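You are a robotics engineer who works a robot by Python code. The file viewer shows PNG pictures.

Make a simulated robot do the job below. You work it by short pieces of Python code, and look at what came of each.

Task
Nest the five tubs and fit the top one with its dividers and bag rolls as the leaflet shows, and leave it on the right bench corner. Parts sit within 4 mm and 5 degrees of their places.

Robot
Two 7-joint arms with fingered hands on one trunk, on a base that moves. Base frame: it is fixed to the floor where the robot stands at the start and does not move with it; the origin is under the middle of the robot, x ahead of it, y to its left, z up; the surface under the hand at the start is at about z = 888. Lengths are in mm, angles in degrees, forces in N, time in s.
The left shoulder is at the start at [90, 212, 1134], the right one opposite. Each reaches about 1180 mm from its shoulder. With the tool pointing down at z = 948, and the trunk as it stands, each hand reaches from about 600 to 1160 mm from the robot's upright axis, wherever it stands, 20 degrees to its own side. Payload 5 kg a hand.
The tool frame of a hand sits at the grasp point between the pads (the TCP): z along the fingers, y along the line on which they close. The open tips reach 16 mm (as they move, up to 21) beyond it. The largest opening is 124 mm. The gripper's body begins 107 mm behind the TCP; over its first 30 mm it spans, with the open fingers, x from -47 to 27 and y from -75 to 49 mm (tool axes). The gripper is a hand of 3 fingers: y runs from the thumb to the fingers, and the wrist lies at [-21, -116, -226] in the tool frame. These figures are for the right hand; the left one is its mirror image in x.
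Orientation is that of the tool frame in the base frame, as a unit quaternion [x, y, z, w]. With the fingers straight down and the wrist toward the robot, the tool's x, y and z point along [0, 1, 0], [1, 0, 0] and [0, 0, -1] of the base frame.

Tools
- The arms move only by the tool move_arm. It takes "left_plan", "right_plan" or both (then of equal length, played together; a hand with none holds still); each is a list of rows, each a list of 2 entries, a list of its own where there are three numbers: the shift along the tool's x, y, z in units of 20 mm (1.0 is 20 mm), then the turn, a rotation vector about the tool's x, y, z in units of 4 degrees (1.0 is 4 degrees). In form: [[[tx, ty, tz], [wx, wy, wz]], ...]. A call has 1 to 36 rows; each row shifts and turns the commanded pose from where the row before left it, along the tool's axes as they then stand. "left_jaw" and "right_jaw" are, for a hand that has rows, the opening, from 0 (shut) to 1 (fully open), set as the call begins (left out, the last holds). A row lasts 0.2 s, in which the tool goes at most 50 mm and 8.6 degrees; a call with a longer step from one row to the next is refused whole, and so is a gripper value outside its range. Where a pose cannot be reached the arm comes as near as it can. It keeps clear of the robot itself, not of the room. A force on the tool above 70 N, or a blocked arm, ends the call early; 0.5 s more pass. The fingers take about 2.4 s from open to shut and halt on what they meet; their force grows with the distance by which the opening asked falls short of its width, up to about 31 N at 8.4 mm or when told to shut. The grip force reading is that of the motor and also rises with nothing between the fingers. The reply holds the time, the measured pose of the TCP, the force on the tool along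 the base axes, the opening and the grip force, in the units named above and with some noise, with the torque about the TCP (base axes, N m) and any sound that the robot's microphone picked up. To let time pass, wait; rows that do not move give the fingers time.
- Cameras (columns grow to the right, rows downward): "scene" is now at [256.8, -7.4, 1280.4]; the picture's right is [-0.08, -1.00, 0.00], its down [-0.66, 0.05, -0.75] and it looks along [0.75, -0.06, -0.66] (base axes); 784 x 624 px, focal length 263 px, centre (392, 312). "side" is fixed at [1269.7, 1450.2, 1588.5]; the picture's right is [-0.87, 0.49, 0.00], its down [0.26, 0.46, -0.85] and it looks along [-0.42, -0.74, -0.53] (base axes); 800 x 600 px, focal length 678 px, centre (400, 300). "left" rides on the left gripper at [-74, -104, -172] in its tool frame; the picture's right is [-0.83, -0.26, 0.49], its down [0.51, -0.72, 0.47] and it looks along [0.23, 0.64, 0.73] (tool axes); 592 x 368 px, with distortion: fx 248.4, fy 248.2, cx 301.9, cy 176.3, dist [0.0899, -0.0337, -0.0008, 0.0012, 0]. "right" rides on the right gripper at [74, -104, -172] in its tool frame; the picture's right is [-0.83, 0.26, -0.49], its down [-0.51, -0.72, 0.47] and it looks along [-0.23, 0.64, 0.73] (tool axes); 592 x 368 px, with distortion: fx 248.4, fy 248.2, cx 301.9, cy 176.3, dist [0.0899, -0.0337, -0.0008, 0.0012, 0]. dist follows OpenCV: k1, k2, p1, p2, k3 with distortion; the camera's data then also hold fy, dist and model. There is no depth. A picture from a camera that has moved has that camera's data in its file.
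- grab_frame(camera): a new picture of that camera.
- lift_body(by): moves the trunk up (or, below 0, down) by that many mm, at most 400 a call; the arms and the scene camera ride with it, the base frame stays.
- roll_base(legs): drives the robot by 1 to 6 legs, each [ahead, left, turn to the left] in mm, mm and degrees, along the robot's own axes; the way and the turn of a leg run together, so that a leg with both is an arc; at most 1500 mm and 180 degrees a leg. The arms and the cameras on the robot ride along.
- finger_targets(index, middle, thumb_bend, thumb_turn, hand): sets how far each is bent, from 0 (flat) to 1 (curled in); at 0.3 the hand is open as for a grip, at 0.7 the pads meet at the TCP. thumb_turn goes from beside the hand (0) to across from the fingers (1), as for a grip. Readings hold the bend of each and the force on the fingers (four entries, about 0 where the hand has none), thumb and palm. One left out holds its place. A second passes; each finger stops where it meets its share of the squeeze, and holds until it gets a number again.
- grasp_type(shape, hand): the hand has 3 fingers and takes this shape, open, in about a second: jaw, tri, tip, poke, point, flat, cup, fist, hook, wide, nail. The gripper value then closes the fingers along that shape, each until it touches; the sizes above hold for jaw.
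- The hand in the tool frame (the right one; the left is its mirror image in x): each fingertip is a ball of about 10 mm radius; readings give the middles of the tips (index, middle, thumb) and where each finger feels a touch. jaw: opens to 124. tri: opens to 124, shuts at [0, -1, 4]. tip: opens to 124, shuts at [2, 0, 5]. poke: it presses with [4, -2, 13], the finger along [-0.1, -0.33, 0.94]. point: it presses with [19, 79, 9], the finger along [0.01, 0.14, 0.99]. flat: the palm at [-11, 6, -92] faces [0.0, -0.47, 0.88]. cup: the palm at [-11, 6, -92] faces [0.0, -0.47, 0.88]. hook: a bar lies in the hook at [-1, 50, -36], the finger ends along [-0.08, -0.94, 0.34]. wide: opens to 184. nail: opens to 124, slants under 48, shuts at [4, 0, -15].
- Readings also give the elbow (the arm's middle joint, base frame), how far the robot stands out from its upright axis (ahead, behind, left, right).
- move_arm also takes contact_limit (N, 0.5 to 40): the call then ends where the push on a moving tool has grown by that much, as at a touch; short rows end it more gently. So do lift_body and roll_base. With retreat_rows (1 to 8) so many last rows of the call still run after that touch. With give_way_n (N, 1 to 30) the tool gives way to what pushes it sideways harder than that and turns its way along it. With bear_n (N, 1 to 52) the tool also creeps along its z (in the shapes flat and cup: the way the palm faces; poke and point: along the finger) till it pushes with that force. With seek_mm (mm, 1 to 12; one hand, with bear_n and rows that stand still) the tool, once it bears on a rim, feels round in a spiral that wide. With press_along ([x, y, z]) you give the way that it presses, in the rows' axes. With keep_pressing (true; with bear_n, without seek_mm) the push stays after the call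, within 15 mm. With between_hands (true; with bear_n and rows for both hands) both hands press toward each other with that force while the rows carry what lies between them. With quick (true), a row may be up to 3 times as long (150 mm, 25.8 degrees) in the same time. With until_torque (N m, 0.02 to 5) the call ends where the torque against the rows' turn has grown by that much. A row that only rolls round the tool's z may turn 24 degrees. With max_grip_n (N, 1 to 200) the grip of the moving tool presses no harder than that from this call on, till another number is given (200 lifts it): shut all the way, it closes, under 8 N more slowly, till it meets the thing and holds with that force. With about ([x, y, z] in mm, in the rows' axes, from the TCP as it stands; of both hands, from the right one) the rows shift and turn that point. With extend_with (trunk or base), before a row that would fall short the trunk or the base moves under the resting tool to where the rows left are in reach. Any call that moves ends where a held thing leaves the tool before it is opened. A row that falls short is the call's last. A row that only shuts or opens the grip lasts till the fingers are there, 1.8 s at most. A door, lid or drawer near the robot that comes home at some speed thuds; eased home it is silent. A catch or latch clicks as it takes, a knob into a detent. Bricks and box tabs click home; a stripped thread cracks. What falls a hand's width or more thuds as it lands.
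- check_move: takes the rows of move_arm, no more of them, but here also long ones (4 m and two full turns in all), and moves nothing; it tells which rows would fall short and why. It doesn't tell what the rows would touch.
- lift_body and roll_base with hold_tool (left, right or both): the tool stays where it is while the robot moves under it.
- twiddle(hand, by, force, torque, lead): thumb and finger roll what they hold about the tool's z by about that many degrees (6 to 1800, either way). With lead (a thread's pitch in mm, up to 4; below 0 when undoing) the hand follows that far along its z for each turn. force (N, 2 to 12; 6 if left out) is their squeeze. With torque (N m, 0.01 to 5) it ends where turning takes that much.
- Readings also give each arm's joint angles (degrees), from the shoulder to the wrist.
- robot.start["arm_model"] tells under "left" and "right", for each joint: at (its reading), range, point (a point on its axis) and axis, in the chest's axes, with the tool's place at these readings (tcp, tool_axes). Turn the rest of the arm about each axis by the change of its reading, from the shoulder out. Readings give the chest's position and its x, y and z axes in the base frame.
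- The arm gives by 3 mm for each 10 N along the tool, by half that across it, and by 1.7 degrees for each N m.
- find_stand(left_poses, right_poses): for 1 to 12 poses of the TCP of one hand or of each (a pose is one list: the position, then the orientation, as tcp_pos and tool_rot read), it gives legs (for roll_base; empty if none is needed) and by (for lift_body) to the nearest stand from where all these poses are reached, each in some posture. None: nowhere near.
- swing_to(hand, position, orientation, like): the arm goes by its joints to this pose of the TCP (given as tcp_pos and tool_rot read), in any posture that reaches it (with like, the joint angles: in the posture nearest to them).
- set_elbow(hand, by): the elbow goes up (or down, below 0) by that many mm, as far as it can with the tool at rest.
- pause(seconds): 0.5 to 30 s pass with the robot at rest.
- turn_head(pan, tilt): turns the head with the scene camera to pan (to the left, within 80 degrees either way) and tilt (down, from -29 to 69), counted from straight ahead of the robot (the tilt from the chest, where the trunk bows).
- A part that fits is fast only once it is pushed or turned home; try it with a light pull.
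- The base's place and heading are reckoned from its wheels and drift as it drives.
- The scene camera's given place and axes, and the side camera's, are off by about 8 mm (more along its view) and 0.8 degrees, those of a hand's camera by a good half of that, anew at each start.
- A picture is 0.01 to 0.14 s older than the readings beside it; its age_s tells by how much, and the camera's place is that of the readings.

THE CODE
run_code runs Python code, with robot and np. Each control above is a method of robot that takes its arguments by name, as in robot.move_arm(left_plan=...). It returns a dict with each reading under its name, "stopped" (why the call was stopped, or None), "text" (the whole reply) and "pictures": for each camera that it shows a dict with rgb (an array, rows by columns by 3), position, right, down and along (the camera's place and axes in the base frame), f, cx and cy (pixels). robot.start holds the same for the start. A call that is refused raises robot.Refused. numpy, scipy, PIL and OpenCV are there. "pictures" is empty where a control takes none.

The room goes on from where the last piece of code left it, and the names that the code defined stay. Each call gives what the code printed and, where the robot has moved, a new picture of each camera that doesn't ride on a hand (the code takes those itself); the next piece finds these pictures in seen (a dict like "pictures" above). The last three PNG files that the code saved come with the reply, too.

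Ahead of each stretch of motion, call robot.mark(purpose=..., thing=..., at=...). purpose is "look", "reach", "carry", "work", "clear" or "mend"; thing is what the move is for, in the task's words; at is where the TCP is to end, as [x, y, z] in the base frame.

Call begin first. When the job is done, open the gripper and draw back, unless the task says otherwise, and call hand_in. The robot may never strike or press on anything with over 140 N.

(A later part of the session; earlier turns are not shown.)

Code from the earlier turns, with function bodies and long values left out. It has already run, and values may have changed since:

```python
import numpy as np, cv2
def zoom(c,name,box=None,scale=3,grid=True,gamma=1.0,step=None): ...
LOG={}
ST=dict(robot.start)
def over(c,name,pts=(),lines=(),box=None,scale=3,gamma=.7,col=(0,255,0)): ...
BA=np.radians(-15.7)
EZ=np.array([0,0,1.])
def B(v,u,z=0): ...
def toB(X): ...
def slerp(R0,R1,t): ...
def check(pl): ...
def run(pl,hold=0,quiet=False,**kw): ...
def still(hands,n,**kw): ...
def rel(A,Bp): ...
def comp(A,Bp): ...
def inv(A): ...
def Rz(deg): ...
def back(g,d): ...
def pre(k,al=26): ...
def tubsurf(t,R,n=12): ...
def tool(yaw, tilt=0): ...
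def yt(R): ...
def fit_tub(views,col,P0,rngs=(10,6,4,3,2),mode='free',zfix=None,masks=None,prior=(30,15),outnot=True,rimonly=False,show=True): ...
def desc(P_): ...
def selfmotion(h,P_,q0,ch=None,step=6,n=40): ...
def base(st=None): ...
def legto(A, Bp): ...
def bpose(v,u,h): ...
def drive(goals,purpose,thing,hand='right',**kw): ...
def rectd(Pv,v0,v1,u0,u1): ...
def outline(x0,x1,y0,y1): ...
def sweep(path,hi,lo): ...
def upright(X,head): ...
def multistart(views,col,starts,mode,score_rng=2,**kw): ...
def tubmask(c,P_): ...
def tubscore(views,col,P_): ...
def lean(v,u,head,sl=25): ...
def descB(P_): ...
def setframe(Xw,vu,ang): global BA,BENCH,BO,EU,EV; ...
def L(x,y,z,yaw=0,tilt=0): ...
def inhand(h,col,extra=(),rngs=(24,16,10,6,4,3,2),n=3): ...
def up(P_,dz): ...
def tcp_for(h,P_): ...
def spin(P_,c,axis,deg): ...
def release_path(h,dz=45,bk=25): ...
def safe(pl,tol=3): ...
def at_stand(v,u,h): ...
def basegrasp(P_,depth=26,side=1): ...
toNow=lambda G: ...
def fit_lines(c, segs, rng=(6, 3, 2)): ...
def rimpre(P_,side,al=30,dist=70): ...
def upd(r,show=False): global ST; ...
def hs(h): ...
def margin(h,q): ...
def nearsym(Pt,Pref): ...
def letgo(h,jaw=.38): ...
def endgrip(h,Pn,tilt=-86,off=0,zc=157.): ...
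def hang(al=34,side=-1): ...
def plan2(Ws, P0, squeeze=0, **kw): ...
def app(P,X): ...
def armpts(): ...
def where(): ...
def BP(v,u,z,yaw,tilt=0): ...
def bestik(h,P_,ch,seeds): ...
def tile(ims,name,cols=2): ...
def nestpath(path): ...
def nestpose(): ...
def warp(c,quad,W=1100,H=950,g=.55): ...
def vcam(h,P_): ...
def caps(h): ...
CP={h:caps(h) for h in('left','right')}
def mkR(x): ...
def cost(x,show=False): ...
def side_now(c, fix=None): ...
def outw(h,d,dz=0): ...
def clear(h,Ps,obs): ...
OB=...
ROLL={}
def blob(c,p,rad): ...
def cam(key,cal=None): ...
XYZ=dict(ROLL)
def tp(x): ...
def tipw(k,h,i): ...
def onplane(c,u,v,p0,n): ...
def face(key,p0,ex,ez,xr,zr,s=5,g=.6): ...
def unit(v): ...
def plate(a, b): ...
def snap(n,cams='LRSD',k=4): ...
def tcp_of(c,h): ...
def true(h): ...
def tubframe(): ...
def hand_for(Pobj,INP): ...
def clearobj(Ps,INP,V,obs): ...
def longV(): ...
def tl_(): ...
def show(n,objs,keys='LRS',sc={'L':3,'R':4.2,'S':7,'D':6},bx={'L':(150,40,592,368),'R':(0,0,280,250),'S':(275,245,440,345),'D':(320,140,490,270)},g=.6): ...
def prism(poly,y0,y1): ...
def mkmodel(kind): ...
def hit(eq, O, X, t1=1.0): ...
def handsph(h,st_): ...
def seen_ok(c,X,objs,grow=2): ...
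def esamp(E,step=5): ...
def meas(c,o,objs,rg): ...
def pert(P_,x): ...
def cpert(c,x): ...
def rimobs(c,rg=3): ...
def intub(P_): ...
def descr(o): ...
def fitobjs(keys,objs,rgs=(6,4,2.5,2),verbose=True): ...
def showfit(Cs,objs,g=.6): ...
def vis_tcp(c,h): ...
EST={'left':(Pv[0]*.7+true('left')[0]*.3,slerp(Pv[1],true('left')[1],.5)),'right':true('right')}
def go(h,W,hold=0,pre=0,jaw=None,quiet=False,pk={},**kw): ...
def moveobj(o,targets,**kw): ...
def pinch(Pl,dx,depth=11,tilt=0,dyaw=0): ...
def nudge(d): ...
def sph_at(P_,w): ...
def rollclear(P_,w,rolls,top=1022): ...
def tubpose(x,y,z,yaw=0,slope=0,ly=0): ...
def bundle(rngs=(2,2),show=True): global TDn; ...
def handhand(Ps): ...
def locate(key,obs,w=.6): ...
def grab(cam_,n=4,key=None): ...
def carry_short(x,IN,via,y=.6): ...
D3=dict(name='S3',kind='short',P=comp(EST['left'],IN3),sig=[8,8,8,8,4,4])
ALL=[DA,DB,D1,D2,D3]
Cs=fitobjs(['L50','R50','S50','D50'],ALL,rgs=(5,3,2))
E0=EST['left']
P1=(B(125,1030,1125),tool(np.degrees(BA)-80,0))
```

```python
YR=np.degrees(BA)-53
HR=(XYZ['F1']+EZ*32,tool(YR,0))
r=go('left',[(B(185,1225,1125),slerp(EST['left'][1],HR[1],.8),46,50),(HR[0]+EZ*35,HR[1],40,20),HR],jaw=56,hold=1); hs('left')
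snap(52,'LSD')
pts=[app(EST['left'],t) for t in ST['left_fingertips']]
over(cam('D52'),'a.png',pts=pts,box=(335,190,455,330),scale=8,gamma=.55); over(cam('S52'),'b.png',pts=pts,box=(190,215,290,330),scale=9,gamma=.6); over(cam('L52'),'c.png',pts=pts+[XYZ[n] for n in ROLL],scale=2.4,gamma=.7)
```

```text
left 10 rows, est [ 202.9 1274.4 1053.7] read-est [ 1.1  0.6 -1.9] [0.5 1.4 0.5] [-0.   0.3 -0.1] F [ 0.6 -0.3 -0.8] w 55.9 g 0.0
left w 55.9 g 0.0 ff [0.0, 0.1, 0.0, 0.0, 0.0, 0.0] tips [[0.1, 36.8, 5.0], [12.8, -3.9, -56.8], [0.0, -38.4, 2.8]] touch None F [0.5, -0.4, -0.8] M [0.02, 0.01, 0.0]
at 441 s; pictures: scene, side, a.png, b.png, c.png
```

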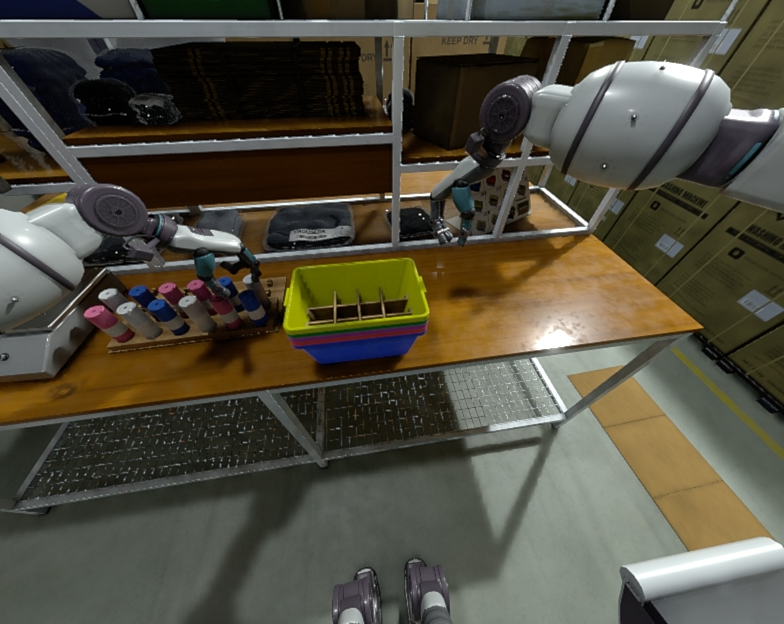

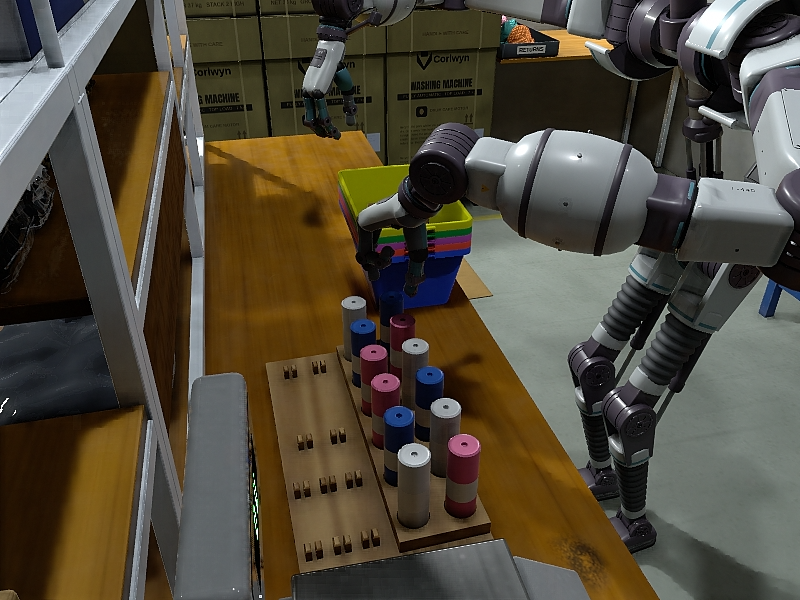

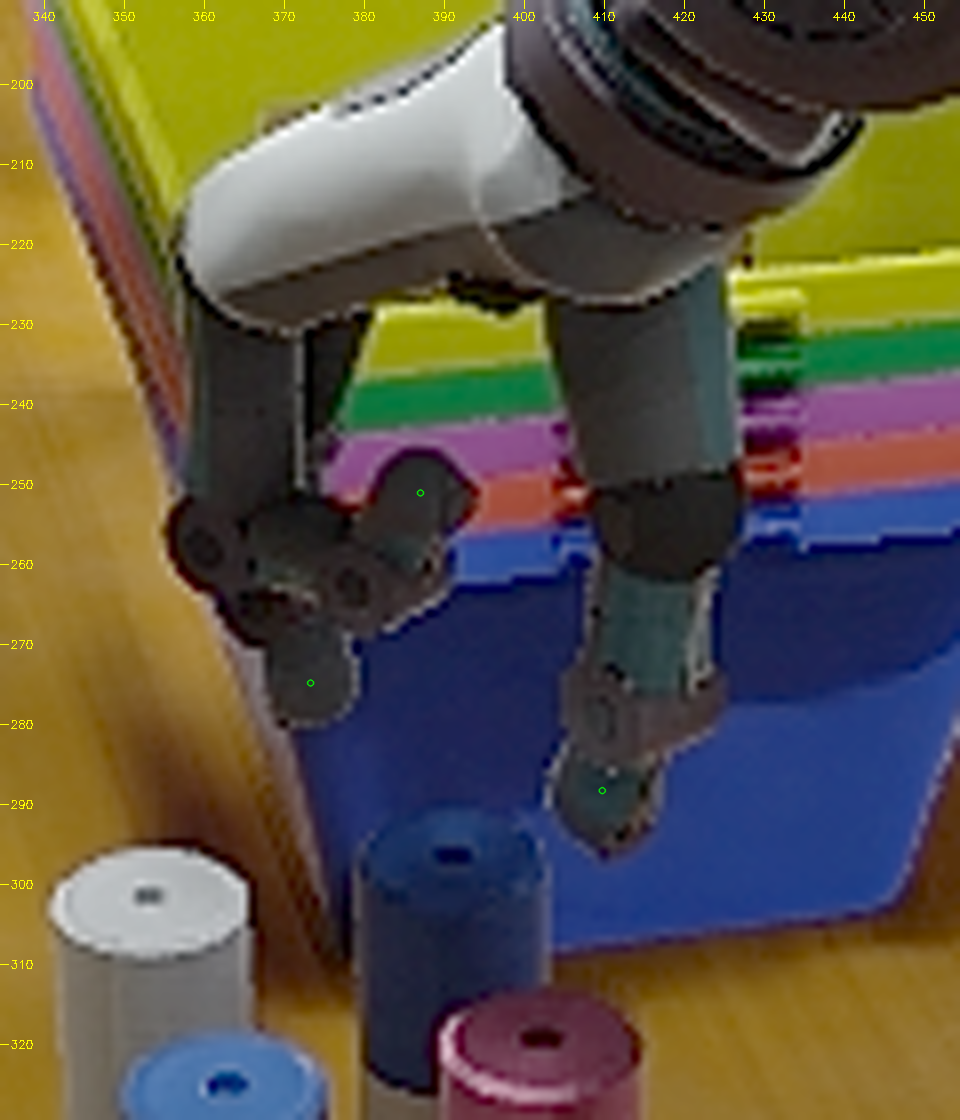

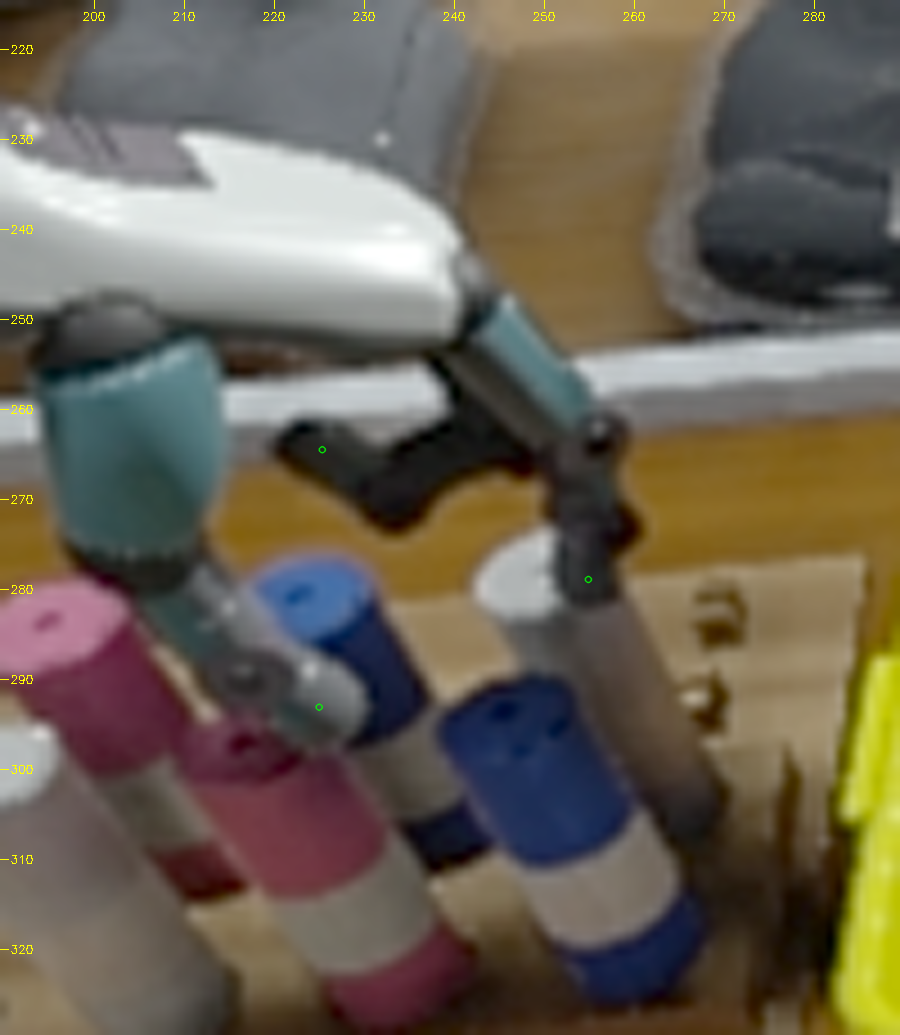

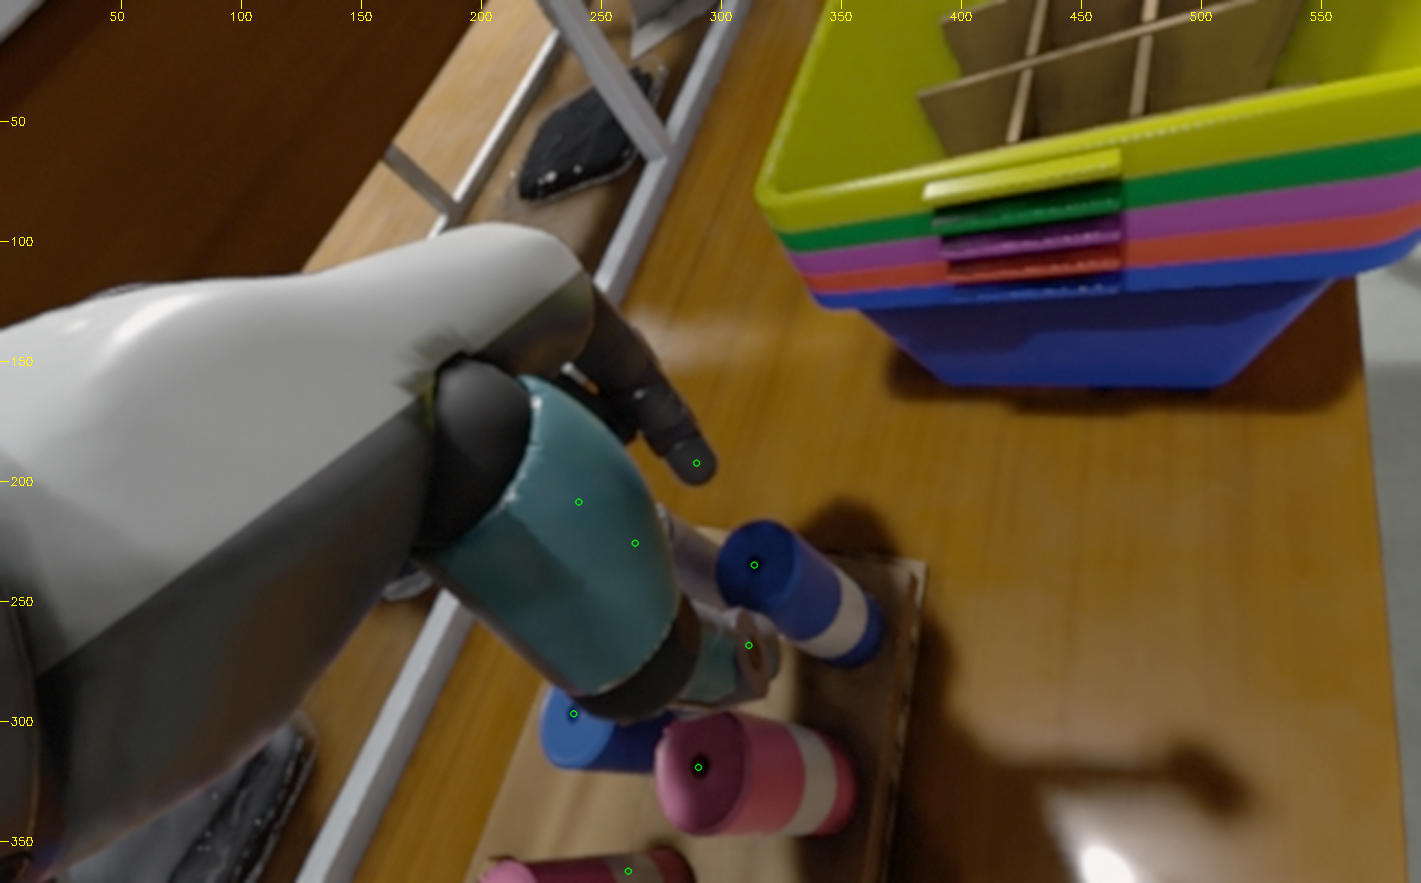

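```python
import inspect
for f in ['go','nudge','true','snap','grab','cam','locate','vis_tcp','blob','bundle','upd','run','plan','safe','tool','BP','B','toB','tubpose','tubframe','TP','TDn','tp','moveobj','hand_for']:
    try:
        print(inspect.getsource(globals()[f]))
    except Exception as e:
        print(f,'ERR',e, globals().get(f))
print(EST, YR, BA)
print({k:v for k,v in ST.items() if k not in ('pictures','text')})
```

```text
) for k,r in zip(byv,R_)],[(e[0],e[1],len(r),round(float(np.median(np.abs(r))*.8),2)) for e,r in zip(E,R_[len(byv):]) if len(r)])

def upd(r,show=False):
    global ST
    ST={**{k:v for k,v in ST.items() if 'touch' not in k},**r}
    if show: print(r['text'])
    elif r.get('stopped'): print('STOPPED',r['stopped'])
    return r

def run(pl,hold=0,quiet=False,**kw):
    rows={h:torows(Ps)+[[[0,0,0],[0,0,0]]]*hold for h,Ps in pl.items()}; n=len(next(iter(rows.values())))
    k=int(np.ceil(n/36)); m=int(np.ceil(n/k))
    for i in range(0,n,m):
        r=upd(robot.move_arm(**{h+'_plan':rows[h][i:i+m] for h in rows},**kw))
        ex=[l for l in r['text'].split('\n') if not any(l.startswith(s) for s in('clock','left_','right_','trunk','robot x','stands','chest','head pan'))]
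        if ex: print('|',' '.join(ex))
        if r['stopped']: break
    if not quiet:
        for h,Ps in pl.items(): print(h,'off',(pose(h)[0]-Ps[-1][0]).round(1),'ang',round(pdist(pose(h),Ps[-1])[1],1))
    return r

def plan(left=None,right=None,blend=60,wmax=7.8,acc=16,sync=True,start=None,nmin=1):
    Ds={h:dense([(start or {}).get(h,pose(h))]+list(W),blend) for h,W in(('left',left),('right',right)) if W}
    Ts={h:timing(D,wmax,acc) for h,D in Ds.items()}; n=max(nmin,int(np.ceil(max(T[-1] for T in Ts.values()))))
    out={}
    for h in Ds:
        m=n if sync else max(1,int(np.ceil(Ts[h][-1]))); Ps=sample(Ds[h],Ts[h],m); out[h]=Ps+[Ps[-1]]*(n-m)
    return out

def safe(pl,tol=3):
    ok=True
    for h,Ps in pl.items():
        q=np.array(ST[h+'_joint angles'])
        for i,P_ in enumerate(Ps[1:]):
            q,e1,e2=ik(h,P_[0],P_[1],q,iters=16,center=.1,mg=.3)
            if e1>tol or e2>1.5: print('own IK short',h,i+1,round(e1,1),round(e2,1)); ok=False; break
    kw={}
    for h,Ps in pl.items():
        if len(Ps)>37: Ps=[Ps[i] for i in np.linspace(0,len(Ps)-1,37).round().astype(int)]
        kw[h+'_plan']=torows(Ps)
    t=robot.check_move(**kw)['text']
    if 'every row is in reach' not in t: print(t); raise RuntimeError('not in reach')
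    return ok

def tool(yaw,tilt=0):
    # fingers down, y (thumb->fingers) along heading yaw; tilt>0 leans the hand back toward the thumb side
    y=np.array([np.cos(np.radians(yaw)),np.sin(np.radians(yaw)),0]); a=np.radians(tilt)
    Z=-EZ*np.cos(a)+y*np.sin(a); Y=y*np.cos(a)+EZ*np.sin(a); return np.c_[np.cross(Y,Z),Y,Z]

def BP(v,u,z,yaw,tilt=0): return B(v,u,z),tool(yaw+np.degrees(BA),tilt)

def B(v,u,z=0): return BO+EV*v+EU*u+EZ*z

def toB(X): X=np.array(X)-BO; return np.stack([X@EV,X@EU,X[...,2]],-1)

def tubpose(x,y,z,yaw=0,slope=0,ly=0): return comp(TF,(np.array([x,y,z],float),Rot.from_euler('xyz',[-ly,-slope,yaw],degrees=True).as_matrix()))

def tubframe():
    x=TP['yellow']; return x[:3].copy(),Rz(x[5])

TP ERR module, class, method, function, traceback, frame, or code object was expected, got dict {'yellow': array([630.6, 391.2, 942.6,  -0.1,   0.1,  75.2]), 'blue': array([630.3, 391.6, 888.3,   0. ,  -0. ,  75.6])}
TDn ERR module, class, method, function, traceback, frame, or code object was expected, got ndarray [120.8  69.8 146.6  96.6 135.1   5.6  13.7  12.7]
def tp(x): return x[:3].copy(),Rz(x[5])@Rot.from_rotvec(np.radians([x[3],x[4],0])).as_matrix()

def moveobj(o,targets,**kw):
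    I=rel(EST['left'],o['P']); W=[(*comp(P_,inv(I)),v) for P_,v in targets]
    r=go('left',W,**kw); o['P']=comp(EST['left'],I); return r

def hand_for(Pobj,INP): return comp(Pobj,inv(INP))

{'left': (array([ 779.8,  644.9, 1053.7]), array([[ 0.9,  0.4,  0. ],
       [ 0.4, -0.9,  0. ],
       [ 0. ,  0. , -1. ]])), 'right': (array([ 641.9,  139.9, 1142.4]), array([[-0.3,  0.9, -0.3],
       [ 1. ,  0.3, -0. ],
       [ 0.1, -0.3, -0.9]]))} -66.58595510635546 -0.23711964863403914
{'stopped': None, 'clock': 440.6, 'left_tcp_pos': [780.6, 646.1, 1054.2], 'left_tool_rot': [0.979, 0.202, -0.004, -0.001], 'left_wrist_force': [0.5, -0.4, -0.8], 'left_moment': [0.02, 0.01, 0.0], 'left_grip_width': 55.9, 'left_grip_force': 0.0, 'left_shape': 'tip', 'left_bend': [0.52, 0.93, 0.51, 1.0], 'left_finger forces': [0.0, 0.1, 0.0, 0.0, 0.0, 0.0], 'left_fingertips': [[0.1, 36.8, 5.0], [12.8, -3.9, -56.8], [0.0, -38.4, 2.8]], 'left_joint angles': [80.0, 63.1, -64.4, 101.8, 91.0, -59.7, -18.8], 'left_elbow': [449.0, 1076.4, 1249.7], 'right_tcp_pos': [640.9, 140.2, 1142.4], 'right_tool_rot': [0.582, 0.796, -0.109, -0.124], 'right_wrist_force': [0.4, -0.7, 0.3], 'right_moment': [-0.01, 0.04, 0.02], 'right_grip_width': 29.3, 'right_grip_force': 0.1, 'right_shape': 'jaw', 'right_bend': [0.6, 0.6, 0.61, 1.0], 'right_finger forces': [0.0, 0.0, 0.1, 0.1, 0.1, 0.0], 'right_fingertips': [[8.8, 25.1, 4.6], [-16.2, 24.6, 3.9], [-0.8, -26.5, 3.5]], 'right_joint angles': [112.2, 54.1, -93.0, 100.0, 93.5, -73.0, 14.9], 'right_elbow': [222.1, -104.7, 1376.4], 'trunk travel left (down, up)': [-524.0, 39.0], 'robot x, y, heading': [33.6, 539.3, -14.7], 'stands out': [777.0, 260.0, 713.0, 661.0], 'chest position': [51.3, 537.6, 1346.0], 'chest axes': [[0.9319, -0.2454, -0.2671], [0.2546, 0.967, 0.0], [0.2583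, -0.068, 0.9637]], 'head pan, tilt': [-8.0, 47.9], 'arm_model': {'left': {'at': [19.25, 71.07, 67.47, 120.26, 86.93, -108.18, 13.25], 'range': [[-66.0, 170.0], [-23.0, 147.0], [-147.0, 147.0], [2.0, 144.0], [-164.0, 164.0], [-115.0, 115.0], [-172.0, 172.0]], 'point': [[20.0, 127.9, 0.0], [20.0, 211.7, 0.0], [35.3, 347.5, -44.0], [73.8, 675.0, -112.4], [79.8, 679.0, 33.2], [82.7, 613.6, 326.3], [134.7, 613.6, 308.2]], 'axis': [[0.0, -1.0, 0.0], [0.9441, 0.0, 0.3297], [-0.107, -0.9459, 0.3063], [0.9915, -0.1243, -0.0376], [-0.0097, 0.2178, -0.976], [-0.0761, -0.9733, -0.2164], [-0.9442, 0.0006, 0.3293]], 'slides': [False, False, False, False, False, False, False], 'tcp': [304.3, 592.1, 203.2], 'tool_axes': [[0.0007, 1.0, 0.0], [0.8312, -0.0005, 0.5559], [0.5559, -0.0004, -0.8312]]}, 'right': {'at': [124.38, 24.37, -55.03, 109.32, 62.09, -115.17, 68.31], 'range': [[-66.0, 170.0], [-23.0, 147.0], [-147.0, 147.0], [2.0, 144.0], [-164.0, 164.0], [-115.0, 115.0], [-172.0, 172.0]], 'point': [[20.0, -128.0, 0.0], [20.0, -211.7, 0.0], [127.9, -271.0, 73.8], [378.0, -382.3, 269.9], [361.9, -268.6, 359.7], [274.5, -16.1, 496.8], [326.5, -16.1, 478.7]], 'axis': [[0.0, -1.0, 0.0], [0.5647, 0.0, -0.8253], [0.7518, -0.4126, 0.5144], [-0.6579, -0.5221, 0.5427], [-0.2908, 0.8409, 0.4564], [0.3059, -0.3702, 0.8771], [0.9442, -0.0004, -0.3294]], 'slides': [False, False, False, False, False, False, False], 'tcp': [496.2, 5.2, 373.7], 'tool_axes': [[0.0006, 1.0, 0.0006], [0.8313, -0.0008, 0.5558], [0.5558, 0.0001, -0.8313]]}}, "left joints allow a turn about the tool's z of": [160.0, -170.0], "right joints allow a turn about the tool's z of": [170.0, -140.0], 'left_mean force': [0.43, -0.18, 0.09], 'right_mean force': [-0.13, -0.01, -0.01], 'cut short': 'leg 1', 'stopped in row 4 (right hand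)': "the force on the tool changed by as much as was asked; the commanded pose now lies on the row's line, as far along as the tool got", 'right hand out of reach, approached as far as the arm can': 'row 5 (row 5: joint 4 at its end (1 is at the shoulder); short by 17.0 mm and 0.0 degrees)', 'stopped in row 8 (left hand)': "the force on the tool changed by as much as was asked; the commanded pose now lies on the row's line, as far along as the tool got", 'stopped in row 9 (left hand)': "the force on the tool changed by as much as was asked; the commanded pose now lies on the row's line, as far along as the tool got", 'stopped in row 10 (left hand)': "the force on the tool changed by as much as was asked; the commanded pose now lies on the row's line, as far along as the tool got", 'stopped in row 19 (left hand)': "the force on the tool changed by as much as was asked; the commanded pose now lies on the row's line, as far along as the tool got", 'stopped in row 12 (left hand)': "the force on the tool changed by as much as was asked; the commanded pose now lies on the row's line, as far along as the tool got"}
at 441 s; pictures: none, as the robot has not moved
```

```python
tile([zoom(LOG['L52'],None,None,2,gamma=.8),zoom(LOG['R52'],None,None,2,gamma=.8)],'a.png',1)
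zoom(LOG['S52'],'b.png',(120,120,620,460),3,gamma=.8)
zoom(LOG['D52'],'c.png',(200,100,700,480),3,gamma=.8)
print(CP['left'].round(0)); print(OB)
print(handsph('left',ST))
```

```text
Traceback (most recent call last):
  File "code143", line 1, in <module>
    tile([zoom(LOG['L52'],None,None,2,gamma=.8),zoom(LOG['R52'],None,None,2,gamma=.8)],'a.png',1)
                                                     ~~~^^^^^^^
KeyError: 'R52'
at 441 s; pictures: none, as the robot has not moved
```

```python
snap(52,'R')
tile([zoom(LOG['L52'],None,None,2,gamma=.8),zoom(LOG['R52'],None,None,2,gamma=.8)],'a.png',1)
zoom(LOG['S52'],'b.png',(120,120,620,460),3,gamma=.8)
zoom(LOG['D52'],'c.png',(200,100,700,480),3,gamma=.8)
print(CP['left'].round(0)); print(OB)
print(handsph('left',ST))
```

```text
[[   4.   45.  -75.   25.]
 [   4.   37.  -50.   25.]
 [   4.   28.  -25.   25.]
 [   4.   20.    0.   25.]
 [  -0.  -20. -105.   20.]
 [  -0.  -27.  -85.   20.]
 [  -0.  -33.  -65.   20.]
 [  -0.  -40.  -45.   20.]
 [  -0.  -40.  -45.   13.]
 [  -0.  -33.  -29.   13.]
 [  -0.  -27.  -12.   13.]
 [  -0.  -20.    4.   13.]
 [   5.   25.  -85.   36.]
 [   7.    2. -110.   36.]
 [   8.  -22. -135.   36.]
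 [  10.  -45. -160.   36.]
 [  10.  -45. -160.   48.]
 [  14.  -69. -182.   48.]
 [  17.  -92. -204.   48.]
 [  21. -116. -226.   48.]
 [ -74. -104. -172.   22.]
 [ -56.  -96. -175.   22.]
 [ -38.  -88. -177.   22.]
 [ -20.  -80. -180.   22.]]
{'nest': ((14, 835, 889), (218, 1155, 1078)), 'rolls': ((176, 1252, 889), (282, 1648, 1023)), 'rack': ((510, 0, 889), (900, 2500, 2000)), 'scale': ((100, 1700, 889), (500, 2100, 1000))}
(array([[ 795.2,  612.3, 1049.1],
       [ 798. ,  605.9, 1055.5],
       [ 800.9,  599.5, 1062. ],
       [ 800.9,  599.5, 1062. ],
       [ 802. ,  596.9, 1070. ],
       [ 803.2,  594.4, 1078. ],
       [ 804.3,  591.9, 1086. ],
       [ 805.5,  589.4, 1094. ],
       [ 805.5,  589.4, 1094. ],
       [ 803.8,  593.6, 1106. ],
       [ 802.1,  597.7, 1118. ],
       [ 800.4,  601.9, 1130. ],
       [ 798.7,  606.1, 1142. ],
       [ 797. ,  610.3, 1154.1],
       [ 791.3,  654.7, 1110.9],
       [ 795.1,  645.5, 1086.5],
       [ 798.8,  636.3, 1062. ],
       [ 798.8,  636.3, 1062. ],
       [ 801.2,  630.9, 1070. ],
       [ 803.6,  625.6, 1078. ],
       [ 805.9,  620.3, 1086. ],
       [ 808.3,  615. , 1094. ],
       [ 808.3,  615. , 1094. ],
       [ 808.3,  615. , 1106. ],
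       [ 808.4,  615.1, 1118. ],
       [ 808.5,  615.2, 1130. ],
       [ 808.5,  615.2, 1142. ],
       [ 808.6,  615.3, 1154. ],
       [ 765.4,  681.4, 1051.5],
       [ 764.3,  684.2, 1064.4],
       [ 763.2,  687. , 1077.4],
       [ 763.2,  687. , 1077.4],
       [ 761.4,  688.4, 1087.1],
       [ 759.6,  689.8, 1096.9],
       [ 757.9,  691.3, 1106.7],
       [ 756.1,  692.7, 1116.4],
       [ 756.1,  692.7, 1116.4],
       [ 756.6,  687.8, 1125.9],
       [ 757. ,  682.8, 1135.4],
       [ 757.4,  677.9, 1144.9],
       [ 757.9,  672.9, 1154.4],
       [ 795. ,  624.7, 1159.1],
       [ 788.8,  639.4, 1168.1],
       [ 782.5,  654.1, 1177.2],
       [ 776.3,  668.8, 1186.2],
       [ 770. ,  683.4, 1195.3],
       [ 763.7,  698.1, 1204.4],
       [ 763.7,  698.1, 1204.4],
       [ 761.8,  713.8, 1223.4],
       [ 759.8,  729.5, 1242.4],
       [ 757.8,  745.2, 1261.4],
       [ 755.8,  760.9, 1280.5]]), array([ 9. ,  9.2,  9.5,  9.5,  9.9, 10.2, 10.6, 11. , 11. , 11.4, 11.8, 12.2, 12.6, 13. ,  9. ,  9.2,  9.5,  9.5,  9.9, 10.2, 10.6, 11. , 11. , 11.4, 11.8, 12.2, 12.6, 13. ,  9. , 10. , 11. , 11.5,
       11.5, 11.5, 11.5, 11.5, 14.5, 15.6, 16.8, 17.9, 19. , 28. , 29.6, 31.2, 32.8, 34.4, 36. , 38. , 42.2, 46.5, 50.8, 55. ]))
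at 441 s; pictures: a.png, b.png, c.png
```

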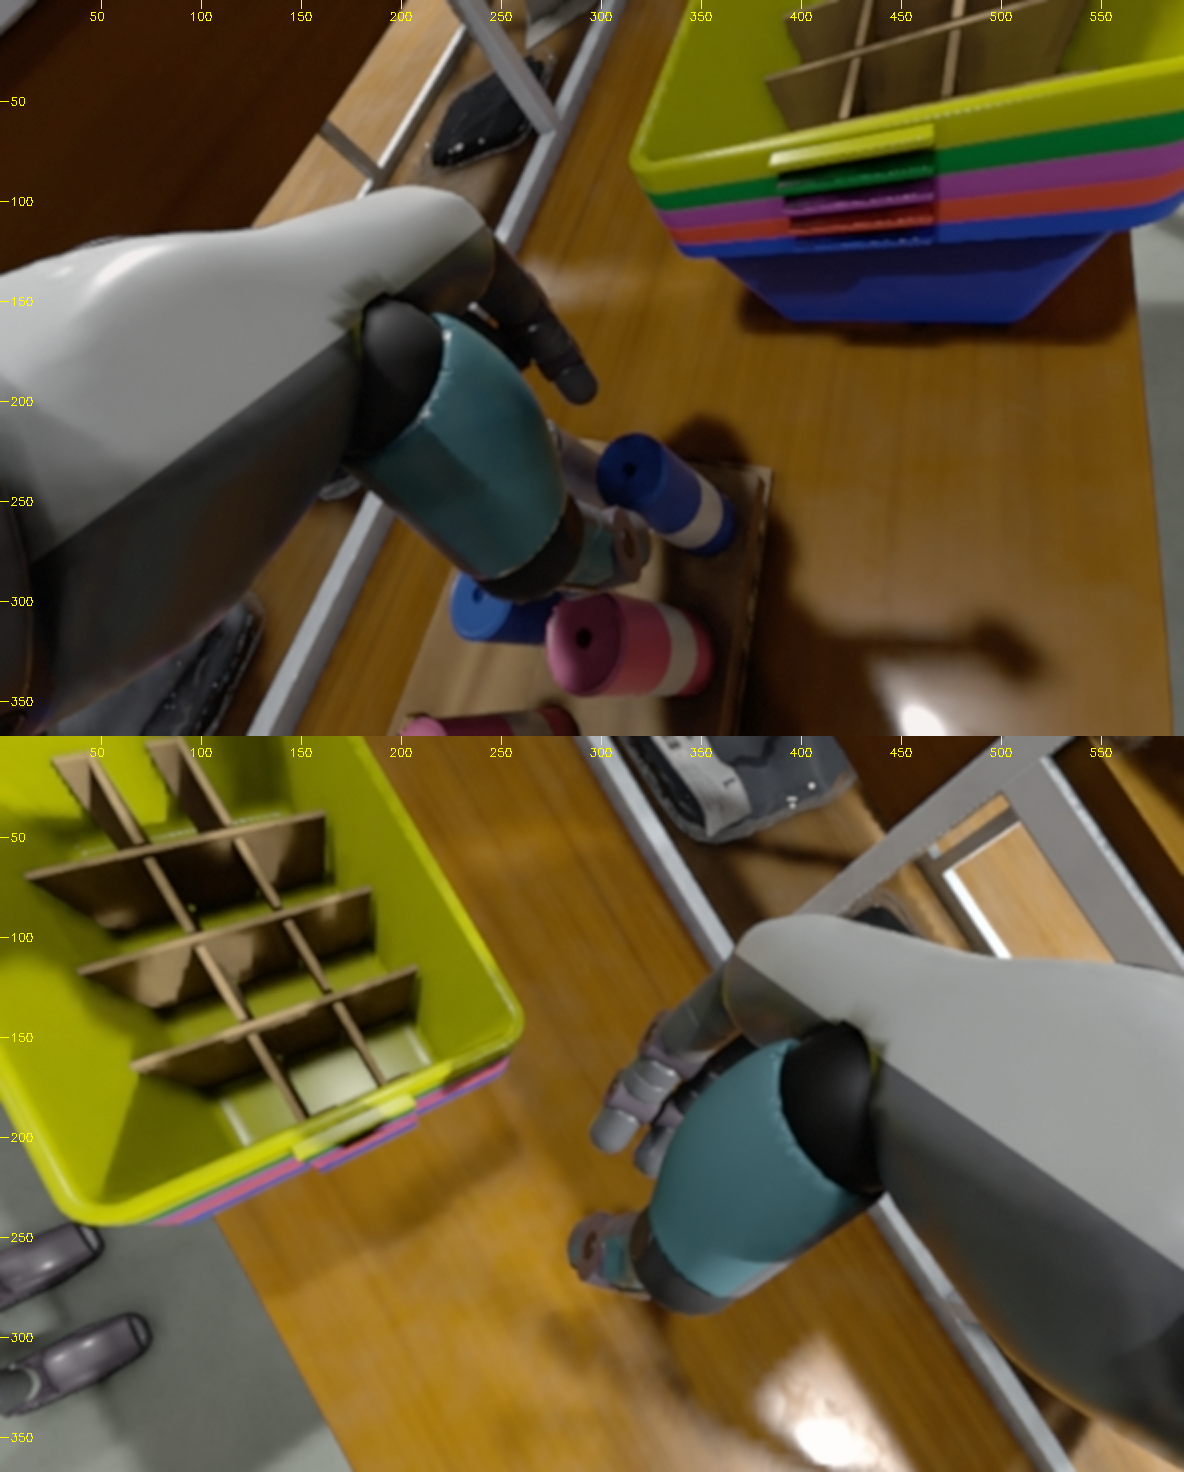

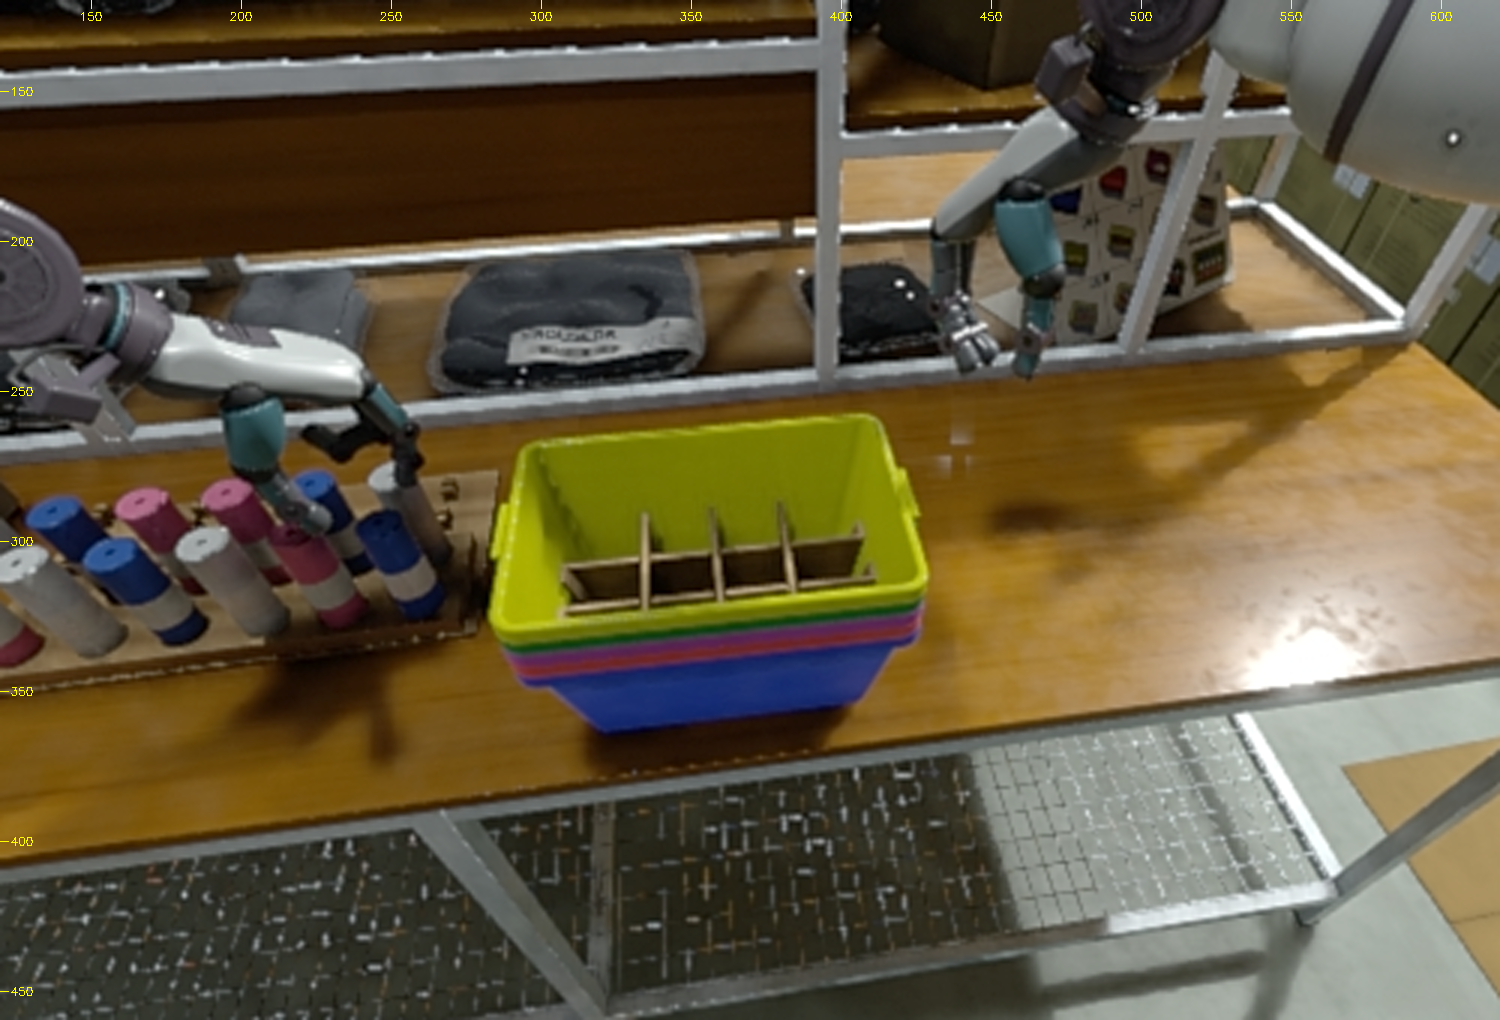

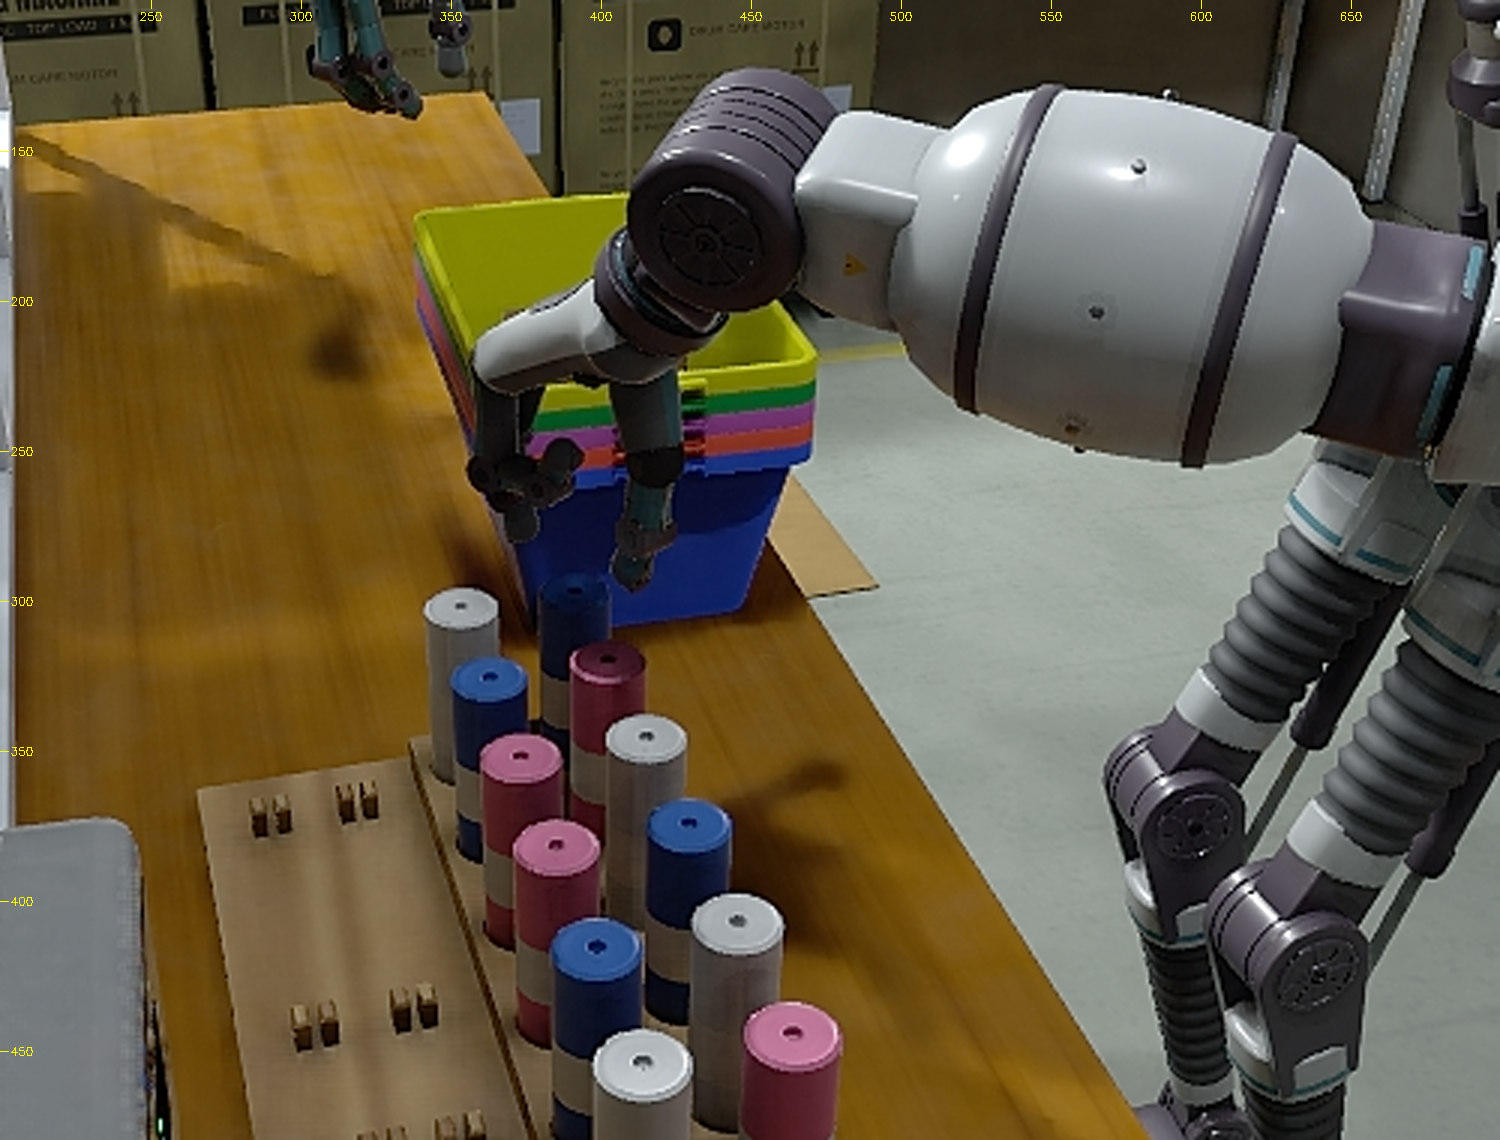

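```python
p,R=EST['left']; G=(np.array([p[0],p[1],1016.]),R)
robot.mark(purpose='reach',thing='blue bag roll',at=G[0].round(0).tolist())
go('left',[(*G,12)],contact_limit=6)
snap(53,'LD')
go('left',[],hold=5,jaw=0,max_grip_n=9)
print({k:v for k,v in ST.items() if k.startswith('left_') and any(s in k for s in('touch','finger','bend'))})
snap(54,'LD')
tile([zoom(LOG['L53'],None,(220,130,420,310),4,gamma=.7),zoom(LOG['L54'],None,(220,130,420,310),4,gamma=.7),zoom(LOG['D53'],None,(320,240,450,360),6,gamma=.7),zoom(LOG['D54'],None,(320,240,450,360),6,gamma=.7)],'a.png')
```

```text
left 4 rows, est [ 202.9 1274.4 1016. ] read-est [0.6 1.1 0.1] [1.3 1.7 0.9] [ 0.   0.4 -0.1] F [ 0.   0.3 -0.1] w 56.4 g 0.1
left 5 rows, est [ 202.9 1274.4 1016. ] read-est [0.6 1.1 0.4] [1.4 1.6 1.2] [ 0.   0.4 -0.1] F [ 0.5 -0.5  0.8] w 32.9 g 8.9
{'left_bend': [0.59, 1.0, 0.59, 1.0], 'left_finger forces': [8.1, 0.0, 0.0, 0.1, 7.9, 0.1], 'left_fingertips': [[-1.0, 25.6, 4.8], [12.8, -4.2, -68.6], [0.3, -28.6, 3.8]], 'left_touch': [[-1.2, 18.7, 4.9], None, [-0.6, -19.9, 2.9]]}
at 445 s; pictures: scene, side, a.png
```

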